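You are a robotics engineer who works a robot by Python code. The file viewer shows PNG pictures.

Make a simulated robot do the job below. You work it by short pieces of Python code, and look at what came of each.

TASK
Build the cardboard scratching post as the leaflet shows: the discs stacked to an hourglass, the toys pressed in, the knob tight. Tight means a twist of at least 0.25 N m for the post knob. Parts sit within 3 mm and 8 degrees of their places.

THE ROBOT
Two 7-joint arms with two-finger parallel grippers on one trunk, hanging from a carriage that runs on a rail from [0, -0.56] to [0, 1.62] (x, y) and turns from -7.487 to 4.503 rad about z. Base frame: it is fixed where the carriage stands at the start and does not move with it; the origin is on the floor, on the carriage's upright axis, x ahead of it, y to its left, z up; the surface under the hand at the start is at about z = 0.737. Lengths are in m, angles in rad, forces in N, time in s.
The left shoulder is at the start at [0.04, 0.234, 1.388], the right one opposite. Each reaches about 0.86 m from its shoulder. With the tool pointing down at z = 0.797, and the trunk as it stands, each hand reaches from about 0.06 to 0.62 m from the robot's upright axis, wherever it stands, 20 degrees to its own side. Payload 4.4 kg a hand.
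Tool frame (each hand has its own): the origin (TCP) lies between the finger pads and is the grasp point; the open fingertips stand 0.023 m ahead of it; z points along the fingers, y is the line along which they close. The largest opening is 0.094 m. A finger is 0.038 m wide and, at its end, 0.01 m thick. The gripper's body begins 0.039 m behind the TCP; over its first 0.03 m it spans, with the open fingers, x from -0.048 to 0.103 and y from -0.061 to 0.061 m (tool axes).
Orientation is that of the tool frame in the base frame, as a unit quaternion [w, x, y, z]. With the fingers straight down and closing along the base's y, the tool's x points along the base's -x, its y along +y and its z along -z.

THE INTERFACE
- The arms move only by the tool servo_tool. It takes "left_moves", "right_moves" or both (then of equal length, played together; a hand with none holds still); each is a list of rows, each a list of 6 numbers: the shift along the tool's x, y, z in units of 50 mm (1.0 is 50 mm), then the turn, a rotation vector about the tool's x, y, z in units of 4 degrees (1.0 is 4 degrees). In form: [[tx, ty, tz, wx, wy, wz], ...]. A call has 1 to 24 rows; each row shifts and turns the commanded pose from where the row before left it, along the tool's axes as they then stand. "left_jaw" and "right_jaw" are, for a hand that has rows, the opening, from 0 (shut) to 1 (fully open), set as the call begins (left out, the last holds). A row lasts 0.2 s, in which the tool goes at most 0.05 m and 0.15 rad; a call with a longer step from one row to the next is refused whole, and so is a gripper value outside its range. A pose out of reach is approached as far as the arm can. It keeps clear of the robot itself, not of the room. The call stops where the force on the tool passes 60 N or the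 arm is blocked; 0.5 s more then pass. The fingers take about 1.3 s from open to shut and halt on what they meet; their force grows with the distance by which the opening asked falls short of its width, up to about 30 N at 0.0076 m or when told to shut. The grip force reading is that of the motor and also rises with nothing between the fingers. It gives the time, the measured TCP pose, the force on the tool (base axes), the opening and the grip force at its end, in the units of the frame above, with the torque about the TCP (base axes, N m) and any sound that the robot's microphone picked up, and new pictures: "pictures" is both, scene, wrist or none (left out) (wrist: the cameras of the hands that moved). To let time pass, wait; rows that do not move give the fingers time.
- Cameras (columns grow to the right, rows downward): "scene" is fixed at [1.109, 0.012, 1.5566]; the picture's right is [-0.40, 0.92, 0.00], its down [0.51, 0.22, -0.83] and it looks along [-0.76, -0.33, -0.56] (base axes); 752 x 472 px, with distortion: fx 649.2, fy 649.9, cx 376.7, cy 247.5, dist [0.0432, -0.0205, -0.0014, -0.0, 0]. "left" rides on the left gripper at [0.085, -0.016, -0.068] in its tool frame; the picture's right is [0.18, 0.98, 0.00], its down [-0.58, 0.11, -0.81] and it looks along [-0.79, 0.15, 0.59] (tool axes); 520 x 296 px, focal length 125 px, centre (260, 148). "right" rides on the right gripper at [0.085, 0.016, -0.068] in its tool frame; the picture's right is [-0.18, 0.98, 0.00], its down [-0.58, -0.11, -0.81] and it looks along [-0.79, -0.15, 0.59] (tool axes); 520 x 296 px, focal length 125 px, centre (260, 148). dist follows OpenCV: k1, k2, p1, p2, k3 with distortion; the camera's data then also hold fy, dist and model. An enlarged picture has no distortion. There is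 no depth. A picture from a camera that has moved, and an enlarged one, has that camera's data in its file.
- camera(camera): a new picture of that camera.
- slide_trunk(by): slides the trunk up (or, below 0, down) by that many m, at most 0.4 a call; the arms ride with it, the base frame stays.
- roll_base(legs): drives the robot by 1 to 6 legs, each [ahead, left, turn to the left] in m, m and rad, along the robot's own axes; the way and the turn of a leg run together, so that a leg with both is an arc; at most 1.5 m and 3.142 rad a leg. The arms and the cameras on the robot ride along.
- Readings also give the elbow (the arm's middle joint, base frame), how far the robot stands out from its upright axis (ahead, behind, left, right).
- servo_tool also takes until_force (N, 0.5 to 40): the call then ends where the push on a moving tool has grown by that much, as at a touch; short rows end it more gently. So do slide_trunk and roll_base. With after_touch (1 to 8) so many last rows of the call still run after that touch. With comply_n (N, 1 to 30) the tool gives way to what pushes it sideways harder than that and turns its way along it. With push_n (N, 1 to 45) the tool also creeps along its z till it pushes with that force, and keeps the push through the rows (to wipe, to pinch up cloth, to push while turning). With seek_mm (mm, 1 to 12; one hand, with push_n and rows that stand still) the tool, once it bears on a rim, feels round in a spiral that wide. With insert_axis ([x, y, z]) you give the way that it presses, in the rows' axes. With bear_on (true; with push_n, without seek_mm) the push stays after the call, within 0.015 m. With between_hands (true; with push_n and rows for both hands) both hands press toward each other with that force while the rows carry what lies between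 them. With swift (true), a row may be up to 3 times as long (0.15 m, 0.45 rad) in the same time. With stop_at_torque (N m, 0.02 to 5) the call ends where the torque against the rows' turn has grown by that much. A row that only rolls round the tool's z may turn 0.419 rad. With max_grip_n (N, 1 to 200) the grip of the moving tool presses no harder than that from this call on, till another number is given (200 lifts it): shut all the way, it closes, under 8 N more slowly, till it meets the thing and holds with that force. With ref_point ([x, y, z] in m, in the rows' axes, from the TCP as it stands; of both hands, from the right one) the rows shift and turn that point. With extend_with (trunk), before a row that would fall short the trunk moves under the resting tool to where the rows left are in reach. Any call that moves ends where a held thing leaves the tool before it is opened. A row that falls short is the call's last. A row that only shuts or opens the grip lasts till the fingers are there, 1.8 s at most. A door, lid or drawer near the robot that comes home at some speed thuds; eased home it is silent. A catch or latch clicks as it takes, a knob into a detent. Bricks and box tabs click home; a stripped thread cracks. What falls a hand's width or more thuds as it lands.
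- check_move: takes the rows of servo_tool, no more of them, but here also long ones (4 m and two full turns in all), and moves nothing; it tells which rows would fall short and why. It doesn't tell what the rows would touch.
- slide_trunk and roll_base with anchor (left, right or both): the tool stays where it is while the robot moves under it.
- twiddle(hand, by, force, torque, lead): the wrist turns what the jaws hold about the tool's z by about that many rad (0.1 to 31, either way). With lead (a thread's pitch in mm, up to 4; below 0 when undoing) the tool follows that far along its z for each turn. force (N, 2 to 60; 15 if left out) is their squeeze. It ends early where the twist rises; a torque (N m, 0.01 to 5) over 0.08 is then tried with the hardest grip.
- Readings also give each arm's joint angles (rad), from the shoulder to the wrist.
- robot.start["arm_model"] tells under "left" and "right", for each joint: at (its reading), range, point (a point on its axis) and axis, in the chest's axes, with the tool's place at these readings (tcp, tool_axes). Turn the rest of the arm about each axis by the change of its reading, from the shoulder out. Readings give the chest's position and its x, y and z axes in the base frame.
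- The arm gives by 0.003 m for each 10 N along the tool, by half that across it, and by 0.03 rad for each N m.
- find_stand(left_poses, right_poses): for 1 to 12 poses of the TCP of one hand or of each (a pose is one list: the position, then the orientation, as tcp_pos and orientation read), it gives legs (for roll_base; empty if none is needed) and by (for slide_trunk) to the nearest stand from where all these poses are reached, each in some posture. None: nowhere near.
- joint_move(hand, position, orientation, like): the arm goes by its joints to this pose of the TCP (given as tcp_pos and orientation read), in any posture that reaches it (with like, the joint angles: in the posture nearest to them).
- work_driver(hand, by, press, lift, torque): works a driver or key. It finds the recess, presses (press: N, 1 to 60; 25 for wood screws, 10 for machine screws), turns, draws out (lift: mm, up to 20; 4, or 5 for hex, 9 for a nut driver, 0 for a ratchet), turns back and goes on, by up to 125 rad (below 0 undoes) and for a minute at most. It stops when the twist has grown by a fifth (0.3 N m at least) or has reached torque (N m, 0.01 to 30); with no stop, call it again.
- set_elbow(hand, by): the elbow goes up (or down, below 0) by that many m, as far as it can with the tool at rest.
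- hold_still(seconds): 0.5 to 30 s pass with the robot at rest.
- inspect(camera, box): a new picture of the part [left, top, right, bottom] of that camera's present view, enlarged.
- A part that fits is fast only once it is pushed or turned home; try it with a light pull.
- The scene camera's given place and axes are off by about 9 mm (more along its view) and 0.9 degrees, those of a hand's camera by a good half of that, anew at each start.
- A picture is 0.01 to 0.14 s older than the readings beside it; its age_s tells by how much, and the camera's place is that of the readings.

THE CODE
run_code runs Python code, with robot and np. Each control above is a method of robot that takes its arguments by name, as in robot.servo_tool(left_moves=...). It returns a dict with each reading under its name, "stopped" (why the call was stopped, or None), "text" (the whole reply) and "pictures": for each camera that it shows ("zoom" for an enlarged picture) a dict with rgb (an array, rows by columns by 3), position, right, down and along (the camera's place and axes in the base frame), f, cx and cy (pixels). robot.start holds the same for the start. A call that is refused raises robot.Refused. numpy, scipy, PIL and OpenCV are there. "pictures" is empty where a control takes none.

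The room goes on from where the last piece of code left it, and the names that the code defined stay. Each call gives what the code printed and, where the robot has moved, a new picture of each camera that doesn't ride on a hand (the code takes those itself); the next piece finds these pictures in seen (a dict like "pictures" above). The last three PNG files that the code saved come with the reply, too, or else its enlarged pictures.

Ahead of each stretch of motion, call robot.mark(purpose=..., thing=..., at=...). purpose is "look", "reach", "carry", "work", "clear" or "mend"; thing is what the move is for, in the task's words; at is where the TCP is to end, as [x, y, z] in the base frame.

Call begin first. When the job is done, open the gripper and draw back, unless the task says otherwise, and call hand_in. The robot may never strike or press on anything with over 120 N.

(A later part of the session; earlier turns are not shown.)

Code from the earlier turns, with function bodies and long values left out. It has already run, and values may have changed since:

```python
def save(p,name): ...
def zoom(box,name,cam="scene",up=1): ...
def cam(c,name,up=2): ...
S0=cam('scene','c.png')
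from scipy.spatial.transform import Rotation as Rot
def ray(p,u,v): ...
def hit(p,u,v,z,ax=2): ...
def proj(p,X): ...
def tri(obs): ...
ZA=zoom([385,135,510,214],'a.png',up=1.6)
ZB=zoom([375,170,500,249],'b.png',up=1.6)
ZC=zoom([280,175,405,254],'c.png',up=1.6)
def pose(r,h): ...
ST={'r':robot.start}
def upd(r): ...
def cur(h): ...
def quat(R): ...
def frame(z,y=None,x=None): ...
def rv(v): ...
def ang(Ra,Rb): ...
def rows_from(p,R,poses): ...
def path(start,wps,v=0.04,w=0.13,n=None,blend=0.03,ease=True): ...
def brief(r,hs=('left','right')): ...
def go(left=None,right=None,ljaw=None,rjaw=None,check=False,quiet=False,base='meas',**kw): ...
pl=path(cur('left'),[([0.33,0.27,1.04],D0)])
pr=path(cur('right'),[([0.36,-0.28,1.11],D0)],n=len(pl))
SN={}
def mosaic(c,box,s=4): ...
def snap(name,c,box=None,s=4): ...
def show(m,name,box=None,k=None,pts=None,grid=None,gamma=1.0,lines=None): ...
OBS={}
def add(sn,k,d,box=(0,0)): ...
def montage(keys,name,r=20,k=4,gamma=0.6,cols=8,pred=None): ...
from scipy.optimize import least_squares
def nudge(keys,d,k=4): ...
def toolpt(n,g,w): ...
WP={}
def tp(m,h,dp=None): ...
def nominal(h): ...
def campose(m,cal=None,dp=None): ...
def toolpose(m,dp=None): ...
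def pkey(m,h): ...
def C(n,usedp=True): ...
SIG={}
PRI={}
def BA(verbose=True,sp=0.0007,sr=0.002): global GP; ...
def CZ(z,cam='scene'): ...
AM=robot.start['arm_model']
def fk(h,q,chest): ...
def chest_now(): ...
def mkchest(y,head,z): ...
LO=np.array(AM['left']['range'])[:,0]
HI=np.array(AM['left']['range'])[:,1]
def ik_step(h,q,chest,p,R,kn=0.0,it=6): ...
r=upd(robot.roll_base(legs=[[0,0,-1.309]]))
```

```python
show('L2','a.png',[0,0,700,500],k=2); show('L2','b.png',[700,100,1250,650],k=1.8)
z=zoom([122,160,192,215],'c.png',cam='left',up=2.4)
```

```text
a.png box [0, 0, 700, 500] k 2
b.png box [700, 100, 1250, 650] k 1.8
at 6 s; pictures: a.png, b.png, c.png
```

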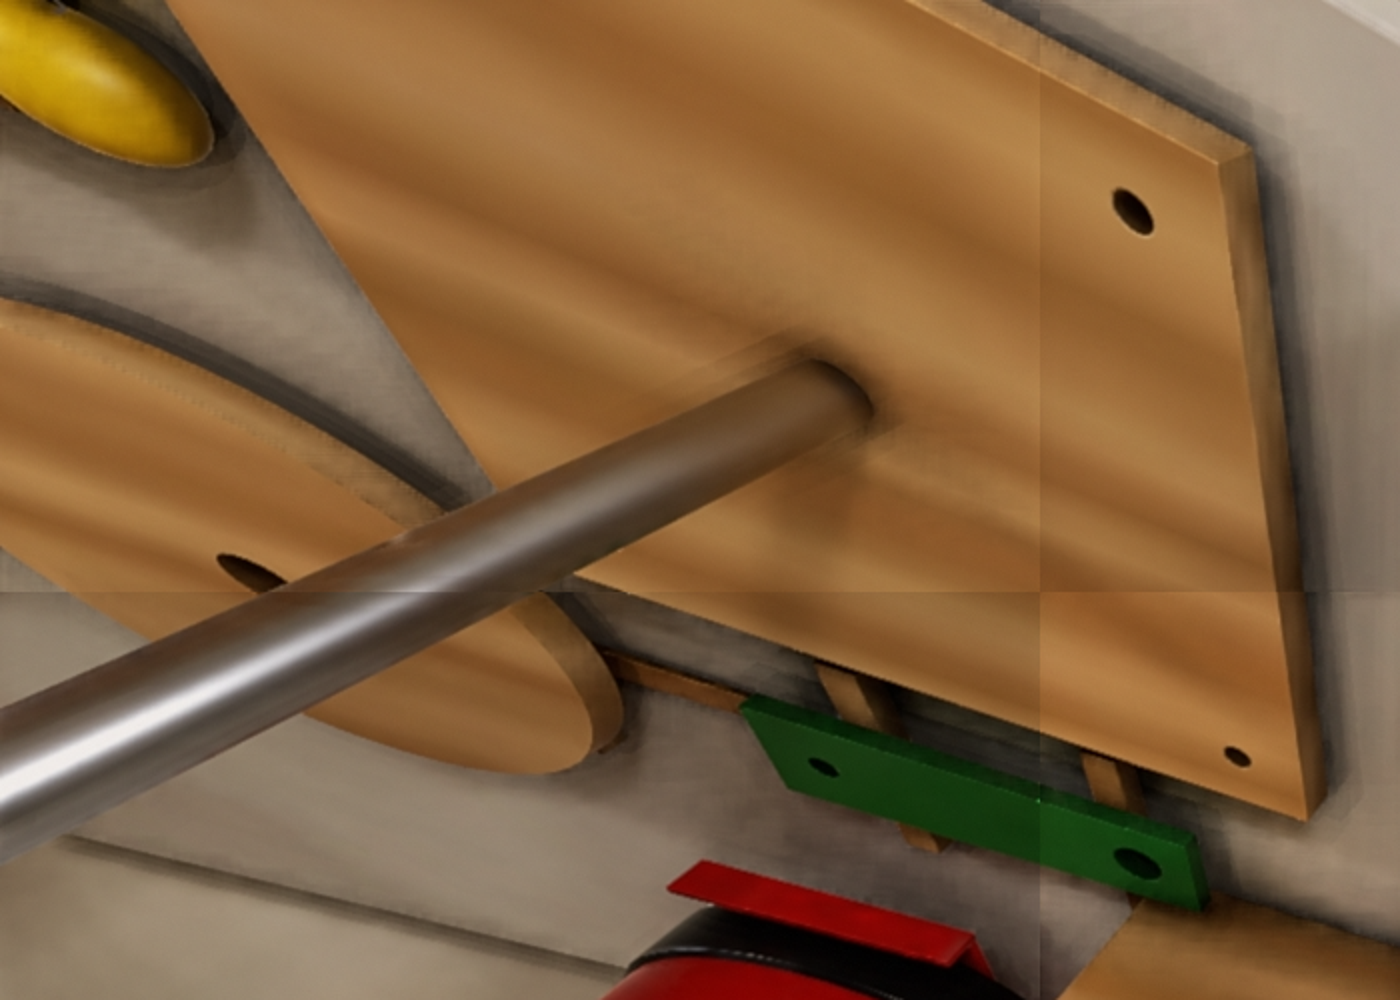

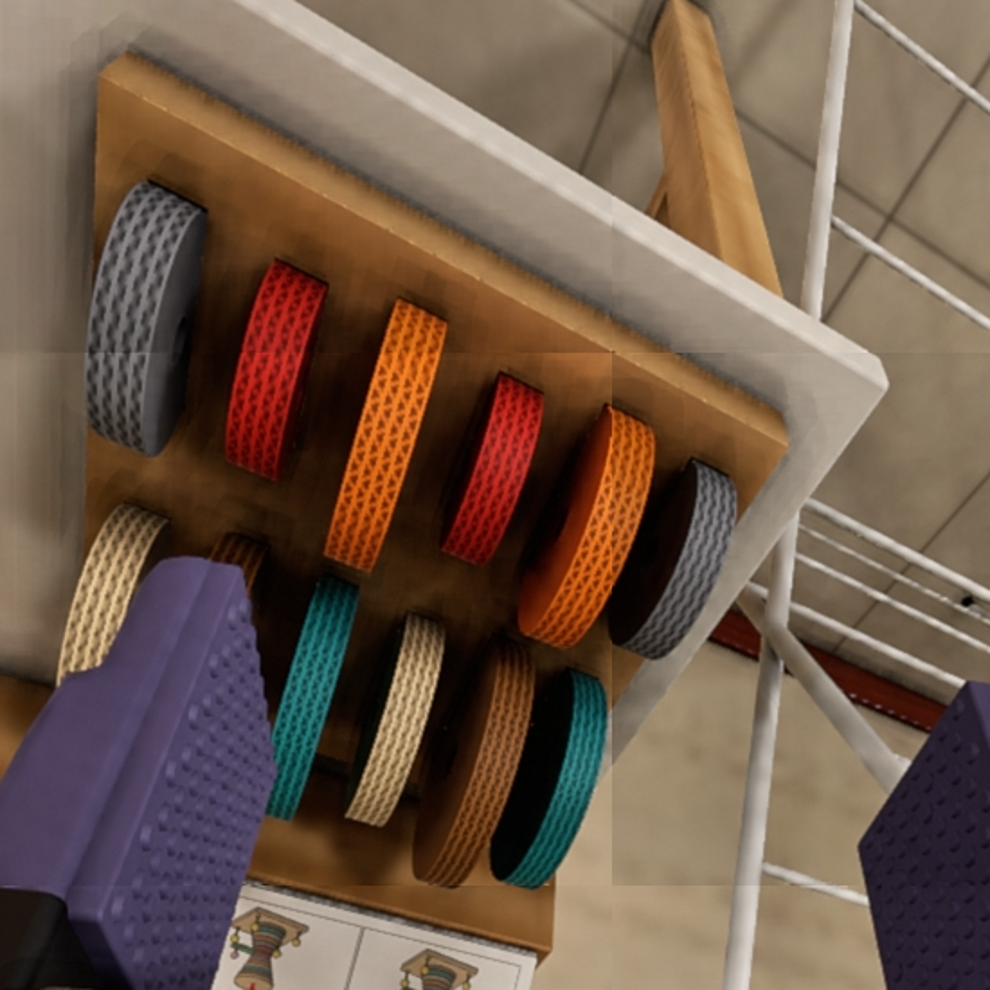

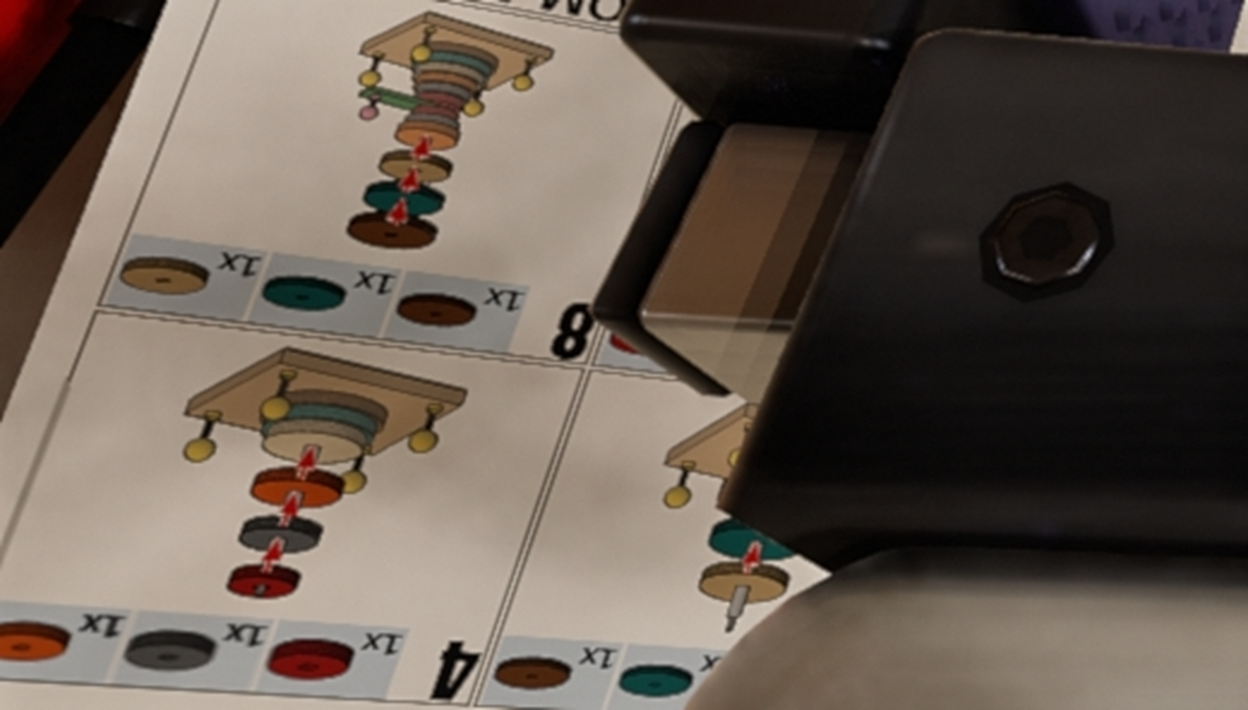

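```python
n0=len(OBS)
add('R2',2,{'pb1':(272,103),'pb2':(480,130),'pb4':(876,184),'pbc1':(203,246),'pbc2':(970,339),'hBR':(1131,581),'plateh':(845,727),'gs':(1133,773),'gb':(1342,792),'g-+':(1105,729),'g--':(1087,809),'Y4':(145,232),'Y1':(658,191),'Y2':(1022,290),'Y3':(512,275)},(600,0))
add('R2',2,{'hBL':(547,627),'cBL':(564,682),'stud':(952,762),'g++':(400,756)},(1100,0))
add('S2B',1.3,{'hBR':(602,377),'hFR':(1158,510),'hFL':(940,847),'gs':(318,365),'gb':(157,537),'g--':(287,324),'g-+':(403,352),'g++':(187,587),'g+-':(64,558),'cFL':(987,914),'cFLb':(983,972),'pb2':(1177,113)})
add('L2',2,{'hFL':(1133,211),'hBL':(1237,756),'cFL':(1218,163),'cFLb':(1253,150),'cBL':(1305,820),'gs':(823,767),'gb':(1137,863),'g-+':(741,711),'g--':(788,787),'g+-':(1201,910),'g++':(1187,846)})
add('L2',1.8,{'rackc':(788,443),'tabc':(884,385)},(700,100))
add('L2',0.6731,{'foot':(790,27),'foot2':(956,166)})
add('ZA',1.6,{'pb1':(563,328),'pb2':(492,425),'pb4':(338,636),'pb5':(621,667),'Y1':(429,353),'Y4':(505,235),'pbc1':(484,251),'pbc2':(160,676),'Y3':(381,364)})
add('ZB',1.6,{'pb4':(433,302),'pb5':(716,333),'Y2':(281,397),'hFR':(563,578)})
keys=list(OBS)[n0:]; montage(keys,'a.png',r=16,k=4,cols=10,gamma=0.8)
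SIG.update({n:1.5 for n in('Y1','Y2','Y3','Y4','pbc1','pbc2','g--','g-+','g++','g+-','cFL','cFLb','cBL')})
BA()
```

```text
code13:115: RuntimeWarning: invalid value encountered in sqrt
  r=res(x); sd=np.sqrt(np.diag(np.linalg.inv(H)))
scene deg [ 0.91 -0.6  -0.23] mm [ 4.2 10.7 -6.1] sd [0.1  0.14 0.1 ] [2.3 1.8 2.4]
left deg [-0.13 -0.45 -0.22] mm [ 6.3  0.3 -4.3] sd [0.08 0.16 0.13] [0.6 0.2 0.6]
right deg [ 0.4  -0.32 -0.03] mm [-2.4 -1.7  5.9] sd [0.08 0.17 0.15] [0.6 0.2 0.6]
grip [ 26.   21.6  39.5 -47.9  25.   47.2 -39.   18.3   0.8  23. ]
left [ 0.4454 -0.0506  1.0096] [ 0.01  0.01 -0.01] [-0.   0.1 -0.1]
right [ 0.358  -0.2798  1.1101] [0.02 0.04 0.02] [-0.2  0.6 -0.2]
right [ 0.3141 -0.4259  0.9809] [ 0.   -0.01  0.  ] [ 0.   0.2 -0.2]
left [0.3298 0.2707 1.0411] [ 0.01  0.03 -0.  ] [-0.  0. -0.]
right [-0.1693 -0.4222  1.1099] [-0.07 -0.04 -0.02] [ 0.2 -0.5  0.2]
left [ 0.3512 -0.2437  1.0407] [-0.06 -0.04 -0.03] [-0.1 -0.2  0.3]
tabc [ 0.4983 -0.2715  0.7165] sd [1.2 1.1 1.7]
rackc [ 0.4644 -0.3004  0.7464] sd [1.  0.9 1.4]
foot [ 0.5509 -0.1782  0.0038] sd [ 4.3  2.8 14. ]
foot2 [ 1.1632 -0.1786 -0.0107] sd [43.9  4.1 58.3]
pb1 [-0.3571 -0.4072  0.7367] sd [2.1 1.5 3. ]
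pb2 [-0.2964 -0.4069  0.7372] sd [1.7 1.4 2.6]
pb4 [-0.1761 -0.4068  0.7373] sd [1.2 1.2 2. ]
pbc1 [-0.3921 -0.4423  0.7363] sd [2.7 1.8 3.4]
pbc2 [-0.1405 -0.4414  0.7367] sd [1.4 1.3 2. ]
hBR [-0.0637 -0.5095  0.7415] sd [1.3 1.2 1.6]
gs [-0.0375 -0.5917  0.7398] sd [1.4 1.3 1.6]
gb [ 0.0647 -0.5915  0.7399] sd [1.3 1.2 1.4]
g-+ [-0.0552 -0.5724  0.7393] sd [1.6 1.4 1.8]
g-- [-0.0547 -0.611   0.7399] sd [1.7 1.5 1.8]
Y4 [-0.4115 -0.442   0.7322] sd [3.  1.8 3.5]
Y1 [-0.2362 -0.4062  0.7887] sd [1.5 1.3 2.3]
Y2 [-0.1249 -0.4281  0.7327] sd [1.4 1.2 2. ]
Y3 [-0.2894 -0.4365  0.7524] sd [1.9 1.5 2.7]
hBL [ 0.1127 -0.5095  0.7415] sd [1.2 1.2 1.6]
cBL [ 0.1341 -0.5301  0.7424] sd [1.3 1.5 2. ]
g++ [ 0.0841 -0.5716  0.7399] sd [1.5 1.3 1.6]
hFR [1.1132 0.0227 1.5505] sd [12.6  2.6  7.4]
hFL [ 0.1136 -0.3323  0.7428] sd [1.4 1.  1.9]
g+- [ 0.0843 -0.611   0.7393] sd [2.1 1.8 2.1]
cFL [ 0.1358 -0.3107  0.7433] sd [1.6 1.1 2.1]
cFLb [ 0.1357 -0.3111  0.7239] sd [1.6 1.1 2.2]
pb5 [1.1131 0.0227 1.5505] sd [nan nan nan]
n 105 median 0.27 big: []
at 6 s; pictures: a.png
```

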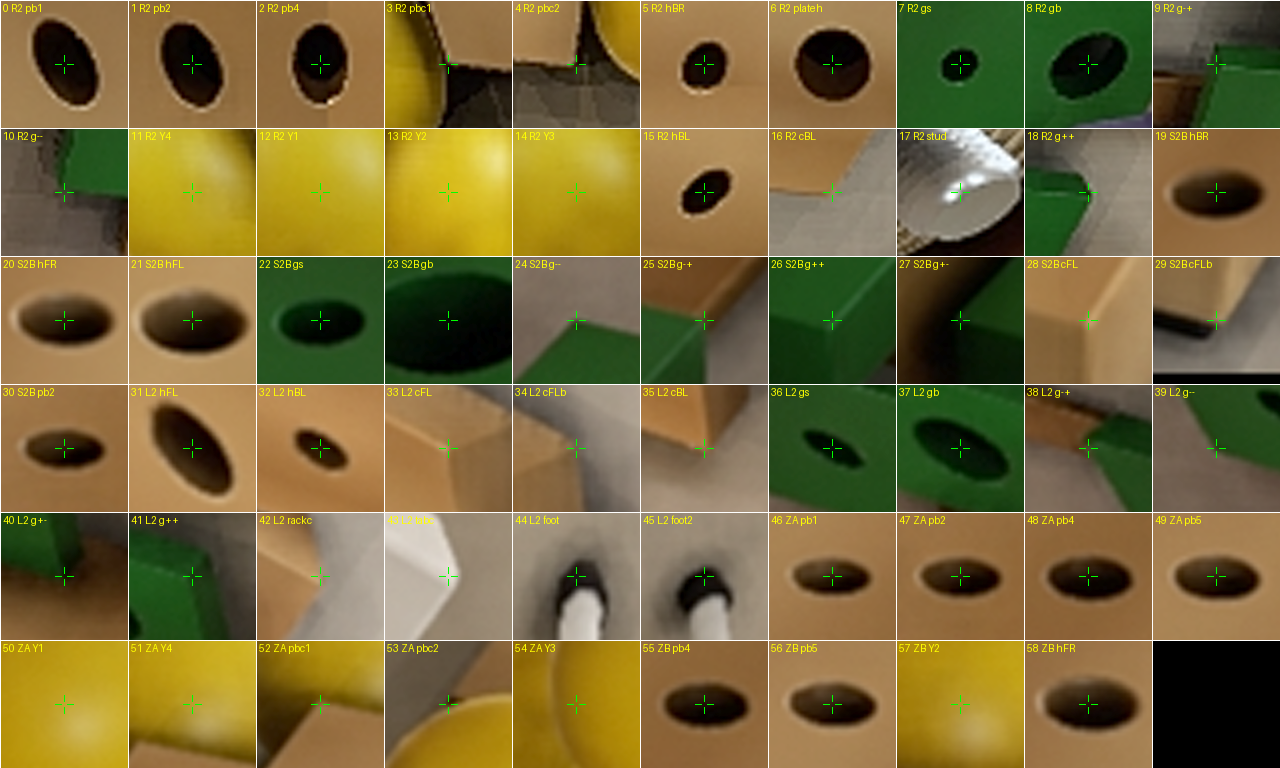

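```python
for k in [('ZB','hFR'),('ZB','pb5')]: OBS.pop(k)
WP.pop('hFR'); WP.pop('pb5')
PRI.update({n:[(2,0.737,0.001)] for n in('pb1','pb2','pb4')})
BA(verbose=False)
for n in ['hBR','hBL','hFL','Y1','Y2','Y3','Y4','pb1','pb2','pb4','gs','gb','cFL','cFLb','tabc']: print(n,WP[n])
A=C('ZA'); B=C('ZB'); R2=C('R2')
def H(c,u,v,z,k=1,box=(0,0),ax=2): return hit(c,u/k+box[0],v/k+box[1],z,ax)
print('hFR',H(C('S2B'),1158,510,0.742,1.3),'pb5',H(A,621,667,0.737,1.6))
y1=WP['Y1']; d=(y1-A['position'])@A['along']; print('ball d',115/1.6*d/A['f'],'collar d',62/1.6*d/A['f'],'spring',33/1.6*d/A['f'],'hole d',35/1.6*d/A['f'])
print('collar top',H(A,420,502,-0.2362,1.6,ax=0),'collar bottom',H(A,418,528,-0.2362,1.6,ax=0))
for n,uv in dict(colA=(1040,103),colB=(1043,63),pin0=(1048,0)).items(): print('Y2',n,H(R2,*uv,0.726,2,(600,0)))
print('Y4 col',H(R2,100,35,0.726,2,(600,0)),H(A,655,283,0.726,1.6))
print('Y3 col',tri([(R2,470/2+600,368/2),(A,293/1.6,375/1.6)]),'pin',H(R2,457,403,0.718,2,(600,0)))
print('pink',H(B,521,500,0.73,1.6),H(R2,1168,-15,0.73,2,(600,0)),'pink2',H(B,565,475,0.725,1.6))
print('tray',tri([(R2,592/2+600,468/2),(A,180/1.6,362/1.6)]),tri([(R2,240/2+600,432/2),(A,333/1.6,176/1.6)]),H(R2,628,780,0.745,2,(600,0)))
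print('table edge',H(R2,170,300,0.717,2,(600,0)),H(R2,388,898,0.717,2,(600,0)),H(R2,57,0,0.717,2,(600,0)))
print('plate',H(R2,845,727,0.745,2,(600,0)),H(C('S2B'),535,157,0.745,1.3))
print('knob',H(A,812,318,0.76,1.6),'washer',H(A,681,487,0.745,1.6))
show('ZB','a.png',[130,190,420,350],k=4,gamma=0.7)
z=zoom([395,203,455,240],'b.png',up=1.6)
```

```text
scene deg [ 0.98 -0.61 -0.31] mm [ 5.   9.  -5.1] sd [0.09 0.07 0.09] [2.  1.6 1.9]
left deg [-0.15 -0.43 -0.2 ] mm [ 6.4  0.3 -4.5] sd [0.08 0.15 0.13] [0.6 0.2 0.6]
right deg [ 0.39 -0.25  0.03] mm [-2.3 -1.6  5.7] sd [0.08 0.16 0.15] [0.6 0.2 0.6]
grip [ 26.1  21.6  39.5 -48.1  25.1  47.2 -39.1  18.3   0.8  23. ]
n 101 median 0.31 big: []
hBR [-0.064  -0.5088  0.7413]
hBL [ 0.1124 -0.5089  0.7413]
hFL [ 0.1134 -0.3318  0.7426]
Y1 [-0.2363 -0.4053  0.7887]
Y2 [-0.125  -0.4272  0.7326]
Y3 [-0.2896 -0.4355  0.7523]
Y4 [-0.4118 -0.4407  0.732 ]
pb1 [-0.3573 -0.4059  0.7367]
pb2 [-0.2966 -0.4058  0.7371]
pb4 [-0.1762 -0.4058  0.7372]
gs [-0.0378 -0.591   0.7395]
gb [ 0.0644 -0.5909  0.7396]
cFL [ 0.1356 -0.3103  0.7431]
cFLb [ 0.1355 -0.3107  0.7238]
tabc [ 0.4982 -0.2717  0.7162]
hFR [-0.0629 -0.3321  0.742 ] pb5 [-0.1917 -0.3356  0.737 ]
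ball d 0.02945576682452559 collar d 0.015880500374961623 spring 0.008452524393124735 hole d 0.00896479859876866
collar top [-0.2362 -0.4054  0.745 ] collar bottom [-0.2362 -0.4055  0.7372]
Y2 colA [-0.1279 -0.3852  0.726 ]
Y2 colB [-0.1289 -0.3771  0.726 ]
Y2 pin0 [-0.1302 -0.365   0.726 ]
Y4 col [-0.4069 -0.3983  0.726 ] [-0.4127 -0.396   0.726 ]
Y3 col (array([-0.3158, -0.4686,  0.7282]), array([0.0007, 0.0007])) pin [-0.3264 -0.4821  0.718 ]
pink [-0.1086 -0.358   0.73  ] [-0.0974 -0.3588  0.73  ] pink2 [-0.1313 -0.3542  0.725 ]
tray (array([-0.272 , -0.4867,  0.7503]), array([0.0002, 0.0002])) (array([-0.3956, -0.4882,  0.7483]), array([0.0004, 0.0004])) [-0.2735 -0.6144  0.745 ]
table edge [-0.4198 -0.4618  0.717 ] [-0.4209 -0.7188  0.717 ] [-0.4205 -0.3936  0.717 ]
plate [-0.174  -0.5786  0.745 ] [-0.1707 -0.5803  0.745 ]
knob [-0.3482 -0.3342  0.76  ] washer [-0.2717 -0.3457  0.745 ]
a.png box [130, 190, 420, 350] k 4
at 6 s; pictures: a.png, b.png
```

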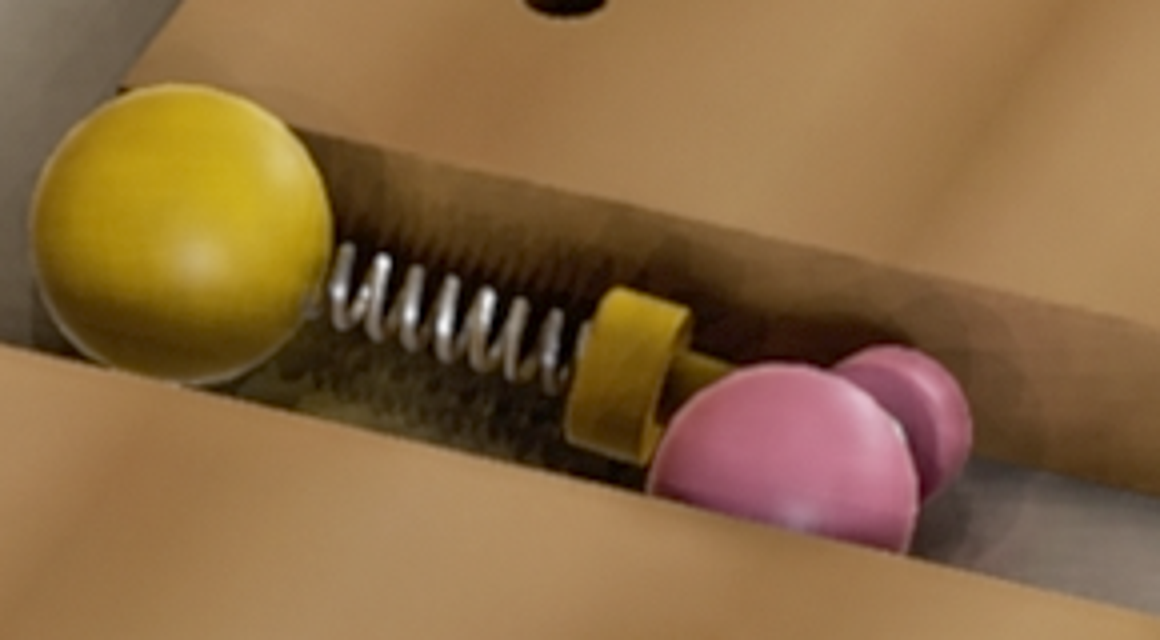

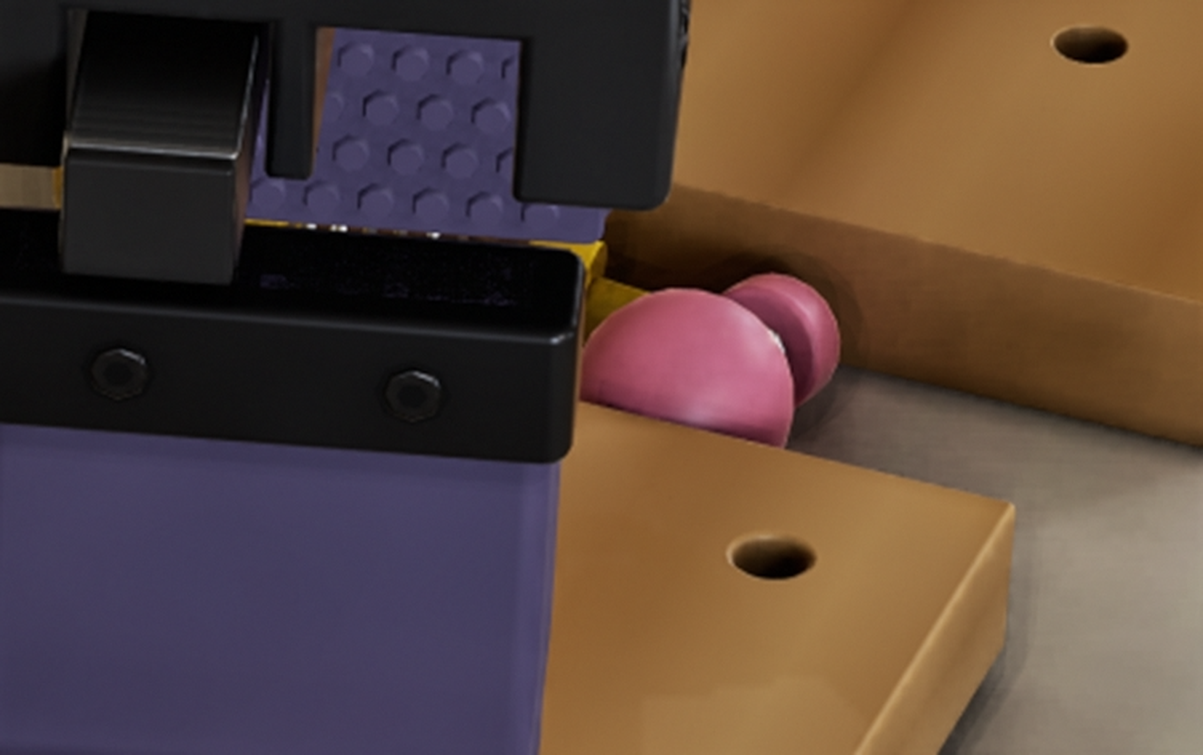

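```python
def plan_x(o1,o2):
    (p1,d1),(p2,d2)=o1,o2
    t=np.linalg.solve(np.array([d1[:2],-d2[:2]]).T,(p2-p1)[:2]); return p1[:2]+t[0]*d1[:2]
Sc=CZ(S0); k=0.6731
print('E1',plan_x(ray(Sc,384.5,50),ray(R2,400/k,365/k)),plan_x(ray(Sc,384.5,80),ray(R2,240/k,595/k)))
print('E2',plan_x(ray(Sc,359,50),ray(R2,522/k,268/k)),plan_x(ray(Sc,359,80),ray(R2,350/k,595/k)))
def circ(c,n,r,N=72,a0=0,a1=2*np.pi):
    n=np.array(n,float); n/=np.linalg.norm(n); a=np.cross(n,[0,0,1.] if abs(n[2])<0.9 else [0,1.,0]); a/=np.linalg.norm(a); b=np.cross(n,a)
    t=np.linspace(a0,a1,N); return np.array(c)+r*(np.outer(np.cos(t),a)+np.outer(np.sin(t),b))
# top plate: fit a circle to rim points
S2=C('S2B')
ob=[(R2,u/2+600,v/2) for u,v in[(683,705),(1008,705),(845,864),(845,549),(731,820),(958,822),(735,590),(955,588)]]+[(S2,u/1.3,v/1.3) for u,v in[(316,165),(350,102),(450,62),(540,51),(690,76),(350,222),(420,257),(480,271),(600,271),(680,250)]]
def rs(x):
    n=np.array([x[4],x[5],1.]); out=[]
    for c,u,v in ob:
        o,d=ray(c,u,v); X=o+d*((x[:3]-o)@n)/(d@n); out.append(np.linalg.norm(X-x[:3])-x[3])
    return np.array(out+[x[4]*0.002,x[5]*0.002])
f=least_squares(rs,[-0.174,-0.579,0.745,0.068,0,0]); print('plate',f.x,(f.fun*1000).round(1)); PL=f.x
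print('batten',H(S2,400,310,0.725,1.3),H(S2,437,314,0.725,1.3),H(R2,1050,733,0.725,2,(600,0)),H(R2,1050,756,0.725,2,(600,0)),H(S2,322,245,0.722,1.3))
snap('S2D','scene',[205,235,405,400],5)
show('S2D','a.png',k=1.2,gamma=0.75)
show('S2B','b.png',[220,20,600,300],k=3.4,gamma=0.7,lines=[proj(S2,circ(PL[:3],[0,0,1],PL[3]))])
z=zoom([225,55,311,104],'c.png',cam='right',up=2.4)
```

```text
E1 [-0.4597 -0.6217] [-0.4545 -0.6179]
E2 [-0.4459 -0.689 ] [-0.4389 -0.6862]
plate [-0.1738 -0.5794  0.7431  0.0726 -0.0009 -0.0019] [-0.5 -0.1  0.4 -0.3  2.  -0.4 -1.1  1.3 -0.4  0.5 -1.1 -0.5  0.6 -0.5
 -0.4  0.2  0.4 -0.1 -0.  -0. ]
batten [-0.0978 -0.5932  0.725 ] [-0.1004 -0.5817  0.725 ] [-0.0777 -0.5834  0.725 ] [-0.0751 -0.5947  0.725 ] [-0.1279 -0.6357  0.722 ]
a.png box [0, 0, 999, 824] k 1.2
b.png box [220, 20, 600, 300] k 3.4
at 6 s; pictures: a.png, b.png, c.png
```

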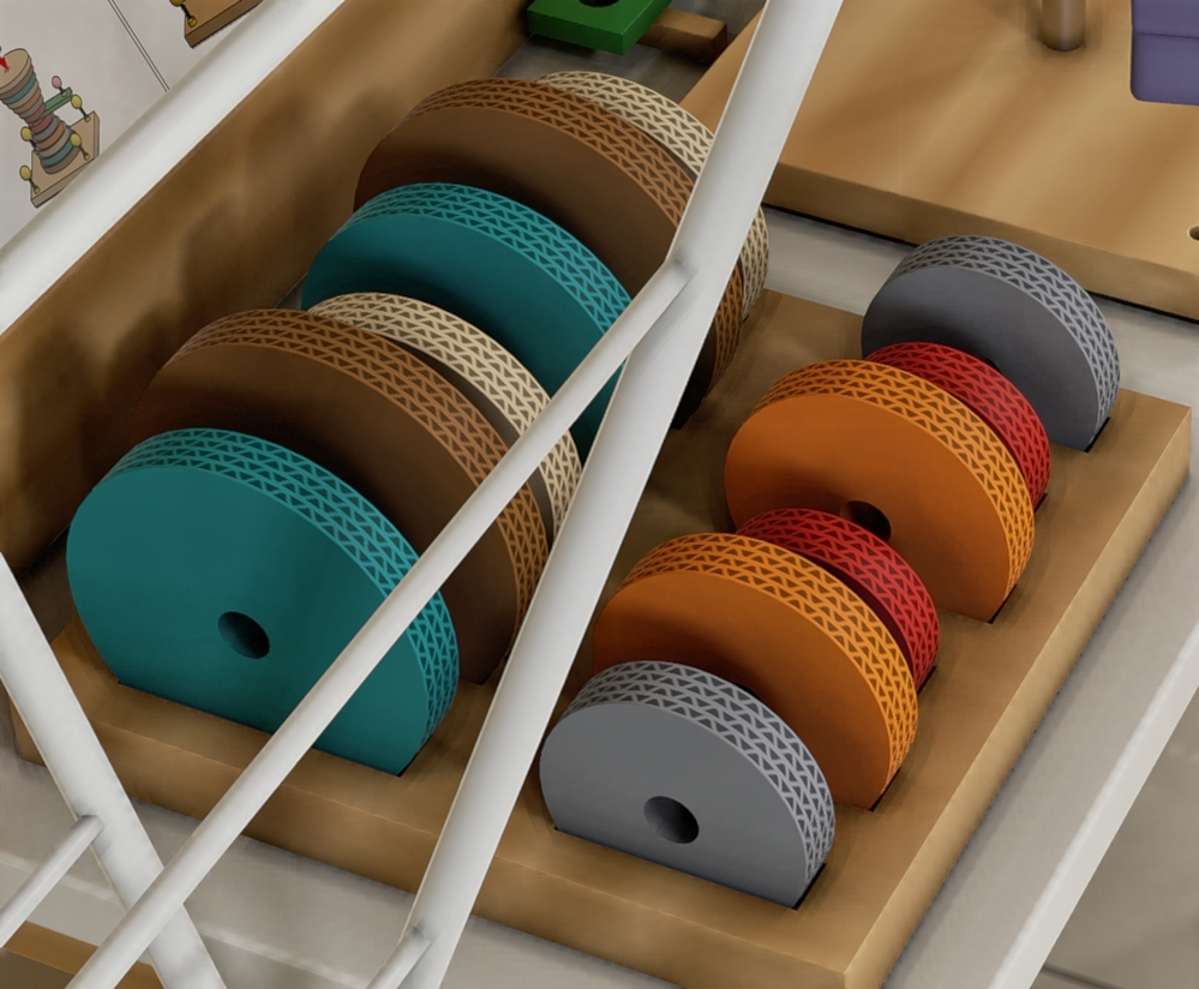

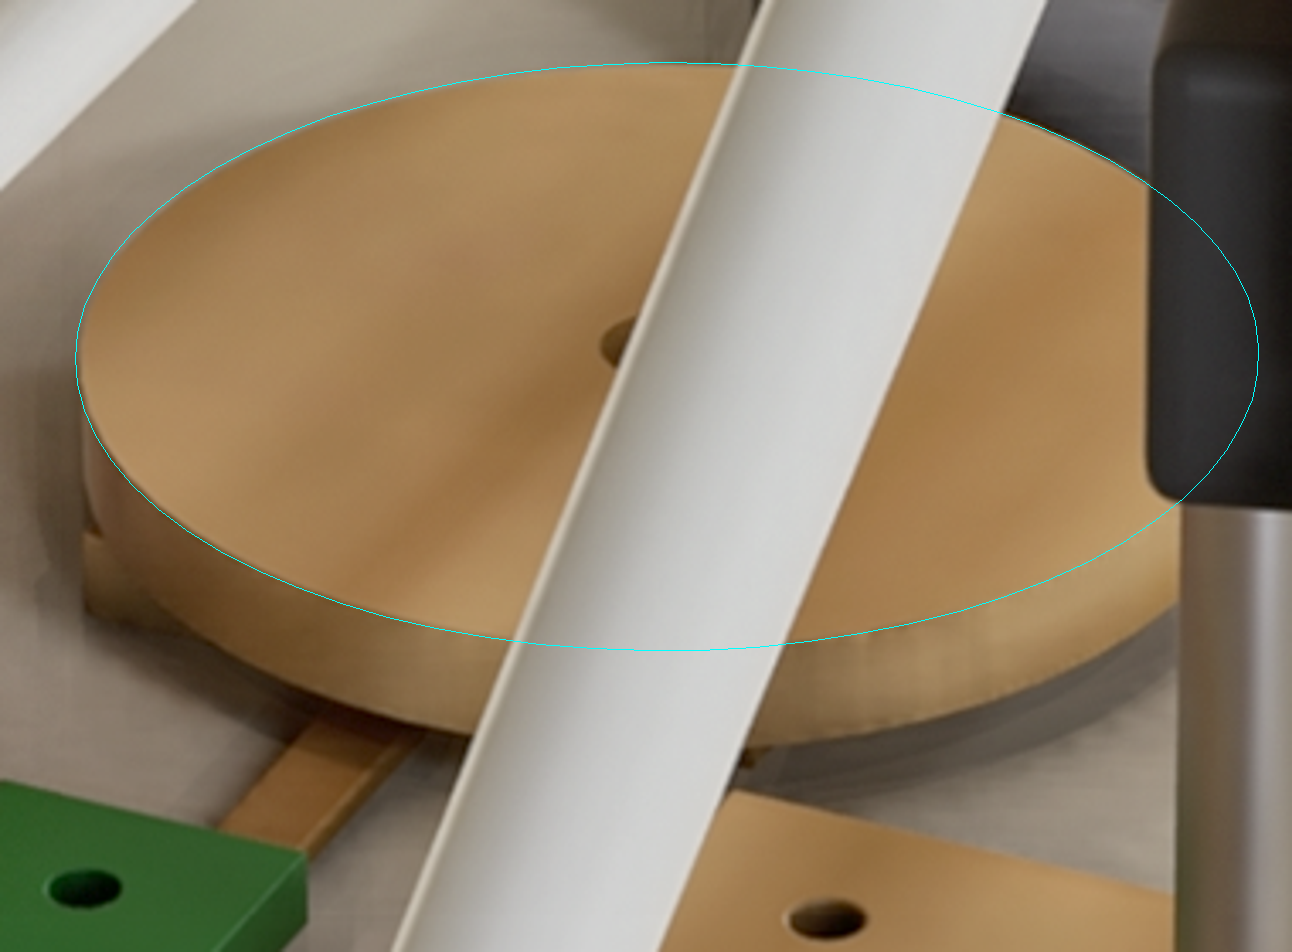

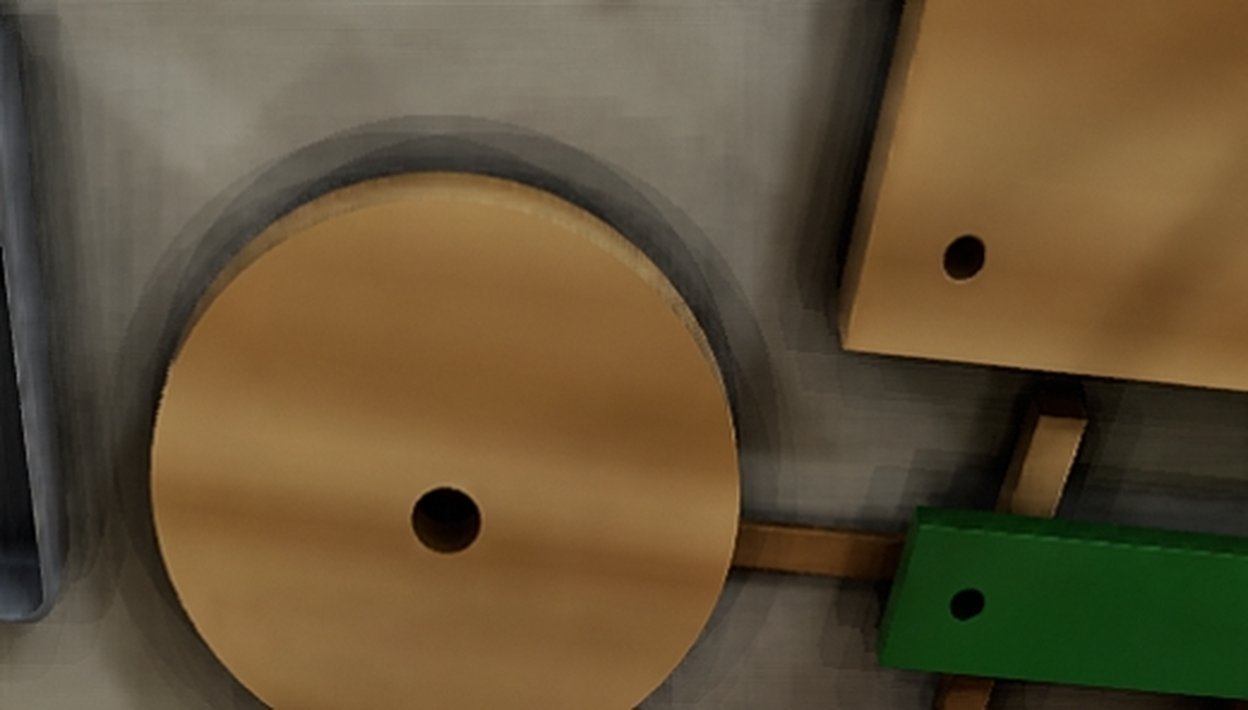

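```python
from scipy.ndimage import map_coordinates, gaussian_filter
SD=C('S2D')
print('teal hole',H(SD,244,635,0.444,1.2,ax=0),'grey hole',H(SD,671,820,0.444,1.2,ax=0))
print('slots',H(SD,797,908,0.7465,1.2),H(SD,826,868,0.7465,1.2),H(SD,553,828,0.7465,1.2),H(SD,873,810,0.7465,1.2),H(SD,992,623,0.7465,1.2),H(SD,1088,452,0.7465,1.2),H(SD,400,776,0.7465,1.2),H(SD,118,683,0.7465,1.2))
print('rack',H(SD,1191,407,0.7465,1.2),H(SD,35,690,0.7465,1.2),H(C('R2'),657,790,0.7465,2,(1100,0)))
print('grey near hole',H(C('R2'),1261,170,0.207,2,(1100,0),ax=0))
# post axis and stud
o,d=ray(C('R2'),952/2+1100,765/2); POST=(WP['hBR']+WP['hFL'])/2; print('post',POST)
t=((POST-o)[:2]@d[:2])/(d[:2]@d[:2]); print('stud top',o+t*d)
o,d=ray(C('R2'),893/2+1100,710/2); t=((POST-o)[:2]@d[:2])/(d[:2]@d[:2]); print('shoulder',o+t*d)
L2=C('L2')
print('stand',H(L2,356/k,345/k,0.80),H(L2,677/k,423/k,0.80),H(L2,385/k,305/k,0.717),H(L2,680/k,399/k,0.717),tri([(L2,356/k,342/k),(Sc,292,203)]))
print('leaflet top',tri([(C('R2'),1160/k,556/k),(Sc,55,166)]))
```

```text
teal hole [ 0.444  -0.4996  0.7766] grey hole [ 0.444  -0.3633  0.7586]
slots [ 0.4493 -0.3222  0.7465] [ 0.4327 -0.3213  0.7465] [ 0.4499 -0.3981  0.7465] [ 0.4073 -0.3187  0.7465] [ 0.3234 -0.3186  0.7465] [ 0.2394 -0.3221  0.7465] [ 0.4496 -0.4477  0.7465] [ 0.4501 -0.5425  0.7465]
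rack [ 0.2057 -0.3003  0.7465] [ 0.4623 -0.5629  0.7465] [ 0.2066 -0.5712  0.7465]
grey near hole [ 0.207  -0.3594  0.7788]
post [ 0.0247 -0.4203  0.742 ]
stud top [ 0.0245 -0.4209  1.0022]
shoulder [ 0.0246 -0.4207  0.9836]
stand [ 0.0538 -0.6401  0.8   ] [ 0.5036 -0.6304  0.8   ] [ 0.0463 -0.6464  0.717 ] [ 0.5234 -0.6684  0.717 ] (array([ 0.062 , -0.6203,  0.81  ]), array([0.0014, 0.0014]))
leaflet top (array([ 0.4895, -0.7706,  1.0744]), array([0.0003, 0.0003]))
at 6 s; pictures: none, as the robot has not moved
```

```python
def sd_box(P,lo,hi):
    c=(np.array(lo)+hi)/2; h=(np.array(hi)-lo)/2; q=np.abs(P-c)-h
    return np.linalg.norm(np.maximum(q,0),axis=1)+np.minimum(q.max(1),0)
def sd_cap(P,a,b,r):
    a=np.array(a,float);b=np.array(b,float); ab=b-a; t=np.clip((P-a)@ab/max(ab@ab,1e-12),0,1); return np.linalg.norm(P-a-t[:,None]*ab,axis=1)-r
def sd_cyl(P,c,n,r,hh):
    n=np.array(n,float); d=P-np.array(c); h=d@n; rr=np.linalg.norm(d-h[:,None]*n,axis=1); q=np.stack([rr-r,np.abs(h)-hh],1)
    return np.linalg.norm(np.maximum(q,0),axis=1)+np.minimum(q.max(1),0)
ENV={}
def Bx(n,lo,hi): ENV[n]=lambda P,lo=lo,hi=hi: sd_box(P,lo,hi)
def Cp(n,a,b,r): ENV[n]=lambda P,a=a,b=b,r=r: sd_cap(P,a,b,r)
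def Cy(n,c,ax,r,hh): ENV[n]=lambda P,c=c,ax=ax,r=r,hh=hh: sd_cyl(P,c,ax,r,hh)
def toyenv(n,ball,d,rb=0.0148,Lc=0.0477,Lp=0.066):
    ball=np.array(ball,float); d=np.array(d,float)/np.linalg.norm(d)
    ENV[n]=lambda P: np.minimum.reduce([np.linalg.norm(P-ball,axis=1)-rb,sd_cap(P,ball,ball+d*(Lp-0.004),0.0043),sd_cyl(P,ball+d*Lc,d,0.008,0.004)])
Bx('table',[-0.4203,-0.80,0.69],[0.498,-0.272,0.717]); Bx('pboard',[-0.392,-0.4405,0.717],[-0.1405,-0.30,0.737])
Bx('base',[-0.0858,-0.5308,0.717],[0.1352,-0.3098,0.742]); Cp('post',[0.0247,-0.4205,0.742],[0.0247,-0.4205,0.995],0.008)
Bx('tray',[-0.399,-0.617,0.717],[-0.269,-0.485,0.75]); Cy('plate',[-0.1738,-0.5794,0.736],[0,0,1],0.0725,0.007)
Bx('green',[-0.055,-0.611,0.728],[0.084,-0.572,0.74]); Bx('rack',[0.206,-0.571,0.717],[0.464,-0.30,0.7465])
Bx('stand',[0.06,-0.8,0.717],[0.495,-0.62,0.81]); Bx('wall',[-0.6,-1.0,0],[-0.44,-0.617,2.1]); Cp('ext',[-0.10,-0.79,0.75],[-0.10,-0.79,1.25],0.08)
nl=np.array([0,0.265,0.15]); nl/=np.linalg.norm(nl)
ENV['leaflet']=lambda P: np.maximum.reduce([(P-[0,-0.62,0.81])@nl,0.06-P[:,0],P[:,0]-0.495,P[:,2]-1.08])
Cp('airer1',[0.549,-0.204,1.288],[0.549,-0.66,0],0.013); Cp('airer2',[0.549,-0.633,1.286],[0.549,-0.178,0],0.013); Cp('airer3',[0.549,-0.204,1.283],[1.16,-0.204,1.283],0.008)
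Cy('knob',[-0.348,-0.334,0.749],[0,0,1],0.02,0.012); Cy('washer',[-0.272,-0.3457,0.741],[0,0,1],0.019,0.004)
RAD=dict(brown=0.066,teal=0.060,tan=0.055,orange=0.049,grey=0.043,red=0.038)
DISC={}
for i,(f_,b_) in enumerate(zip(['grey1','red1','orange1','red2','orange2','grey2'],['tan1','brown1','teal1','tan2','brown2','teal2'])):
    for n,y in((f_,-0.360),(b_,-0.495)):
        DISC[n]=np.array([0.2305+0.042*i,y,0.721+RAD[n[:-1]],RAD[n[:-1]]]); Cy(n,DISC[n][:3],[1,0,0],DISC[n][3],0.009)
toyenv('Y1',WP['Y1'],[0,0,-1]); toyenv('Y2',WP['Y2'],[-0.0034,0.046,-0.0066]); toyenv('Y3',WP['Y3'],[-0.539,-0.681,-0.494]); toyenv('Y4',WP['Y4'],[0.003,0.046,-0.0066])
toyenv('pink',[-0.098,-0.357,0.729],[-1,0.1,-0.12],0.012,0.033,0.045)
def boxpts(lo,hi,st):
    g=[np.linspace(a,b,max(2,int(np.ceil((b-a)/st))+1)) for a,b in zip(lo,hi)]; P=np.stack(np.meshgrid(*g,indexing='ij'),-1).reshape(-1,3)
    on=np.any(np.isclose(P,lo)|np.isclose(P,hi),1); return P[on]
def grip_parts(h,w,st=0.004):
    s=-1 if h=='left' else 1; o={}
    f=np.vstack([boxpts([-0.019,w/2,0.008],[0.019,w/2+0.010,0.023],st/2),boxpts([-0.019,w/2,-0.028],[0.019,w/2+0.0125,0.008],st),boxpts([-0.02,w/2+0.002,-0.039],[0.02,w/2+0.0145,-0.026],st)])
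    o['f+']=f; o['f-']=f*[1,-1,1]
    o['body']=np.vstack([boxpts([-0.026,-0.048,-0.056],[0.026,0.048,-0.039],2*st),boxpts([-0.029,-0.05,-0.093],[0.029,0.05,-0.056],2*st)])
    o['box']=boxpts([-0.048,-0.018,-0.082],[-0.026,0.018,-0.041],2*st)
    o['cam']=np.vstack([boxpts([0.075,s*0.016-0.024,-0.102],[0.118,s*0.016+0.024,-0.069],2*st),boxpts([0.075,s*0.016-0.024,-0.069],[0.103,s*0.016+0.024,-0.052],2*st),boxpts([0.03,s*0.012-0.012,-0.112],[0.09,s*0.012+0.012,-0.092],2*st)])
    return o
def clear_hand(h,p,R,w,skip=(),parts=None):
    o=parts or grip_parts(h,w); res=[]
    for pn,P in o.items():
        Q=P@R.T+p; c=Q.mean(0)[None]; rad=np.linalg.norm(Q-c,axis=1).max()
        for n,f in ENV.items():
            if n in skip: continue
            if f(c)[0]-rad>0.06: continue
            res.append((float(f(Q).min()),pn,n))
    return sorted(res)
def clear_arm(h,q,chest,skip=()):
    pts,axs,t,T=fk(h,q,chest); res=[]; u=np.linspace(0,1,12)[:,None]
    L={'upper':(pts[1]+u*(pts[3]-pts[1]),0.055),'elbow':(pts[3]+(u-0.5)*0.06*axs[3],0.058),'fore':(pts[4]+u*(pts[5]-pts[4]),0.045),'fore0':(pts[3]+u*(pts[4]-pts[3]),0.05),'wrist':(pts[5]+(u-0.5)*0.075*axs[5],0.047),'neck':(pts[5]+u*(pts[6]-pts[5]),0.04)}
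    for ln,(Q,r) in L.items():
        for n,f in ENV.items():
            if n not in skip: res.append((float(f(Q).min()-r),ln,n))
    return sorted(res)
def sim(h,poses,w,q=None,chest=None,skip=(),kn=0.35,every=False,held=None):
    chest=chest or chest_now(); q=np.array(ST['r'][h+'_joint angles'] if q is None else q); worst={}; parts=grip_parts(h,w); me=0; mq=0; lim=9
    if held is not None: parts['held']=held
    for i,(p,R) in enumerate(poses):
        q0=q; q,ep,er,pts=ik_step(h,q,chest,p,R,kn); me=max(me,ep+0.1*er); mq=max(mq,np.abs(q-q0).max()); lim=min(lim,(q-LO).min(),(HI-q).min())
        cs=clear_hand(h,p,R,w,skip,parts)+clear_arm(h,q,chest,skip)
        for d,a,b in cs:
            if d<worst.get((a,b),(9,))[0]: worst[(a,b)]=(d,i)
        if every: print(i,p.round(3),q.round(2),pts[3].round(3),round(ep,4),[(round(d,3),a,b) for d,a,b in sorted(cs)[:2]])
    print(h,len(poses),'rows; ikerr %.4f maxdq %.2f lim %.2f'%(me,mq,lim),'q',q.round(2),'elb',pts[3].round(3),[(round(d*1000,1),a,b,i) for (a,b),(d,i) in sorted(worst.items(),key=lambda x:x[1][0])[:7]])
    return q
def tilt(az,th,roll=0):
    """hand leaning th from upright toward azimuth az (where its wrist is), camera on that (lower) side; roll about tool z"""
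    az,th,roll=np.radians([az,th,roll]); hdir=np.array([np.cos(az),np.sin(az),0])
    z=-np.cos(th)*np.array([0,0,1.])-np.sin(th)*hdir; x=np.cos(th)*hdir-np.sin(th)*np.array([0,0,1.])
    return frame(z,x=x)@rv([0,0,roll])
HOLE={'BL':WP['hBL'].copy(),'BR':WP['hBR'].copy(),'FL':WP['hFL'].copy(),'FR':np.array([-0.0629,-0.3321,0.742])}
for dz in(-0.10,-0.14):
  ch=(chest_now()[0]+[0,0,dz],chest_now()[1]); p0,R0_=cur('left'); p0=p0+[0,0,dz]
  for az,th in((50,25),(60,30)):
    Rg=tilt(az,th); off=np.array([0,0,0.008]); pg=WP['Y1']-Rg@off
    print('dz',dz,az,th)
    q=sim('left',path((p0,R0_),[([0.02,-0.28,0.93],tilt(75,15)),(pg+[0.02,0.02,0.06],Rg),(pg,Rg)]),0.05,chest=ch,skip=['Y1'])
    Ri=tilt(30,th); pi_=HOLE['BL']+[0,0,0.052]-Ri@off
    q=sim('left',path((pg,Rg),[(pg+[0,0,0.05],Rg),([-0.05,-0.31,0.87],Rg),([0.11,-0.33,0.89],tilt(40,th)),(pi_+[0.02,0.03,0.06],Ri),(pi_+[0,0,0.025],Ri),(pi_,Ri)]),0.03,q=q,chest=ch,skip=['Y1'])
```

```text
dz -0.1 50 25
left 18 rows; ikerr 0.0287 maxdq 0.18 lim 0.02 q [ 0.6  -0.38 -1.56  1.04  0.37 -1.04  0.57] elb [ 0.128 -0.204  1.01 ] [(26.0, 'f-', 'washer', 17), (30.1, 'f+', 'pboard', 17), (30.1, 'f-', 'pboard', 17), (31.1, 'f-', 'Y3', 17), (50.1, 'f+', 'table', 17), (50.1, 'f-', 'table', 17), (50.4, 'f+', 'Y3', 17)]
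left 18 rows; ikerr 0.0269 maxdq 0.18 lim 0.02 q [ 0.83  0.23 -1.39  1.24  1.05 -0.93 -0.37] elb [ 0.368 -0.227  1.042] [(0.2, 'cam', 'tan1', 17), (18.4, 'cam', 'brown1', 17), (24.8, 'cam', 'grey1', 17), (29.7, 'f-', 'base', 17), (29.7, 'f+', 'base', 17), (40.7, 'body', 'tan1', 17), (48.7, 'f-', 'Y3', 0)]
dz -0.1 60 30
left 18 rows; ikerr 0.0281 maxdq 0.18 lim 0.03 q [ 0.56 -0.37 -1.55  1.06  0.19 -1.03  0.8 ] elb [ 0.127 -0.191  1.001] [(27.0, 'f-', 'washer', 17), (29.0, 'f-', 'Y3', 17), (29.2, 'f+', 'pboard', 17), (29.2, 'f-', 'pboard', 17), (49.2, 'f+', 'table', 17), (49.2, 'f-', 'table', 17), (52.1, 'cam', 'pboard', 17)]
left 18 rows; ikerr 0.0264 maxdq 0.18 lim 0.03 q [ 0.83  0.26 -1.4   1.25  1.1  -0.83 -0.41] elb [ 0.377 -0.221  1.041] [(-3.1, 'cam', 'tan1', 17), (12.3, 'cam', 'brown1', 17), (16.2, 'cam', 'grey1', 17), (28.9, 'f-', 'base', 17), (28.9, 'f+', 'base', 17), (34.8, 'body', 'tan1', 17), (45.7, 'elbow', 'airer1', 13)]
dz -0.14 50 25
left 18 rows; ikerr 0.0879 maxdq 0.17 lim 0.03 q [ 0.76 -0.37 -1.7   1.03  0.57 -1.16  0.71] elb [ 0.142 -0.24   0.999] [(26.0, 'f-', 'washer', 17), (30.1, 'f+', 'pboard', 17), (30.1, 'f-', 'pboard', 17), (31.1, 'f-', 'Y3', 17), (50.1, 'f+', 'table', 17), (50.1, 'f-', 'table', 17), (50.4, 'f+', 'Y3', 17)]
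left 18 rows; ikerr 0.0805 maxdq 0.18 lim 0.03 q [ 0.95  0.28 -1.5   1.36  1.11 -0.93 -0.26] elb [ 0.39  -0.243  1.035] [(0.2, 'cam', 'tan1', 17), (18.4, 'cam', 'brown1', 17), (20.5, 'elbow', 'airer1', 12), (24.8, 'cam', 'grey1', 17), (29.7, 'f-', 'base', 17), (29.7, 'f+', 'base', 17), (38.1, 'fore', 'post', 1)]
dz -0.14 60 30
left 18 rows; ikerr 0.0775 maxdq 0.16 lim 0.04 q [ 0.63 -0.37 -1.6   1.07  0.29 -1.2   0.84] elb [ 0.134 -0.209  0.972] [(27.0, 'f-', 'washer', 17), (29.0, 'f-', 'Y3', 17), (29.2, 'f+', 'pboard', 17), (29.2, 'f-', 'pboard', 17), (49.2, 'f+', 'table', 17), (49.2, 'f-', 'table', 17), (52.1, 'cam', 'pboard', 17)]
left 18 rows; ikerr 0.0720 maxdq 0.21 lim 0.02 q [ 0.81  0.29 -1.3   1.37  1.04 -0.95 -0.37] elb [ 0.386 -0.215  1.001] [(-3.1, 'cam', 'tan1', 17), (12.3, 'cam', 'brown1', 17), (16.2, 'cam', 'grey1', 17), (28.9, 'f-', 'base', 17), (28.9, 'f+', 'base', 17), (34.8, 'body', 'tan1', 17), (46.4, 'neck', 'tan1', 17)]
at 6 s; pictures: none, as the robot has not moved
```

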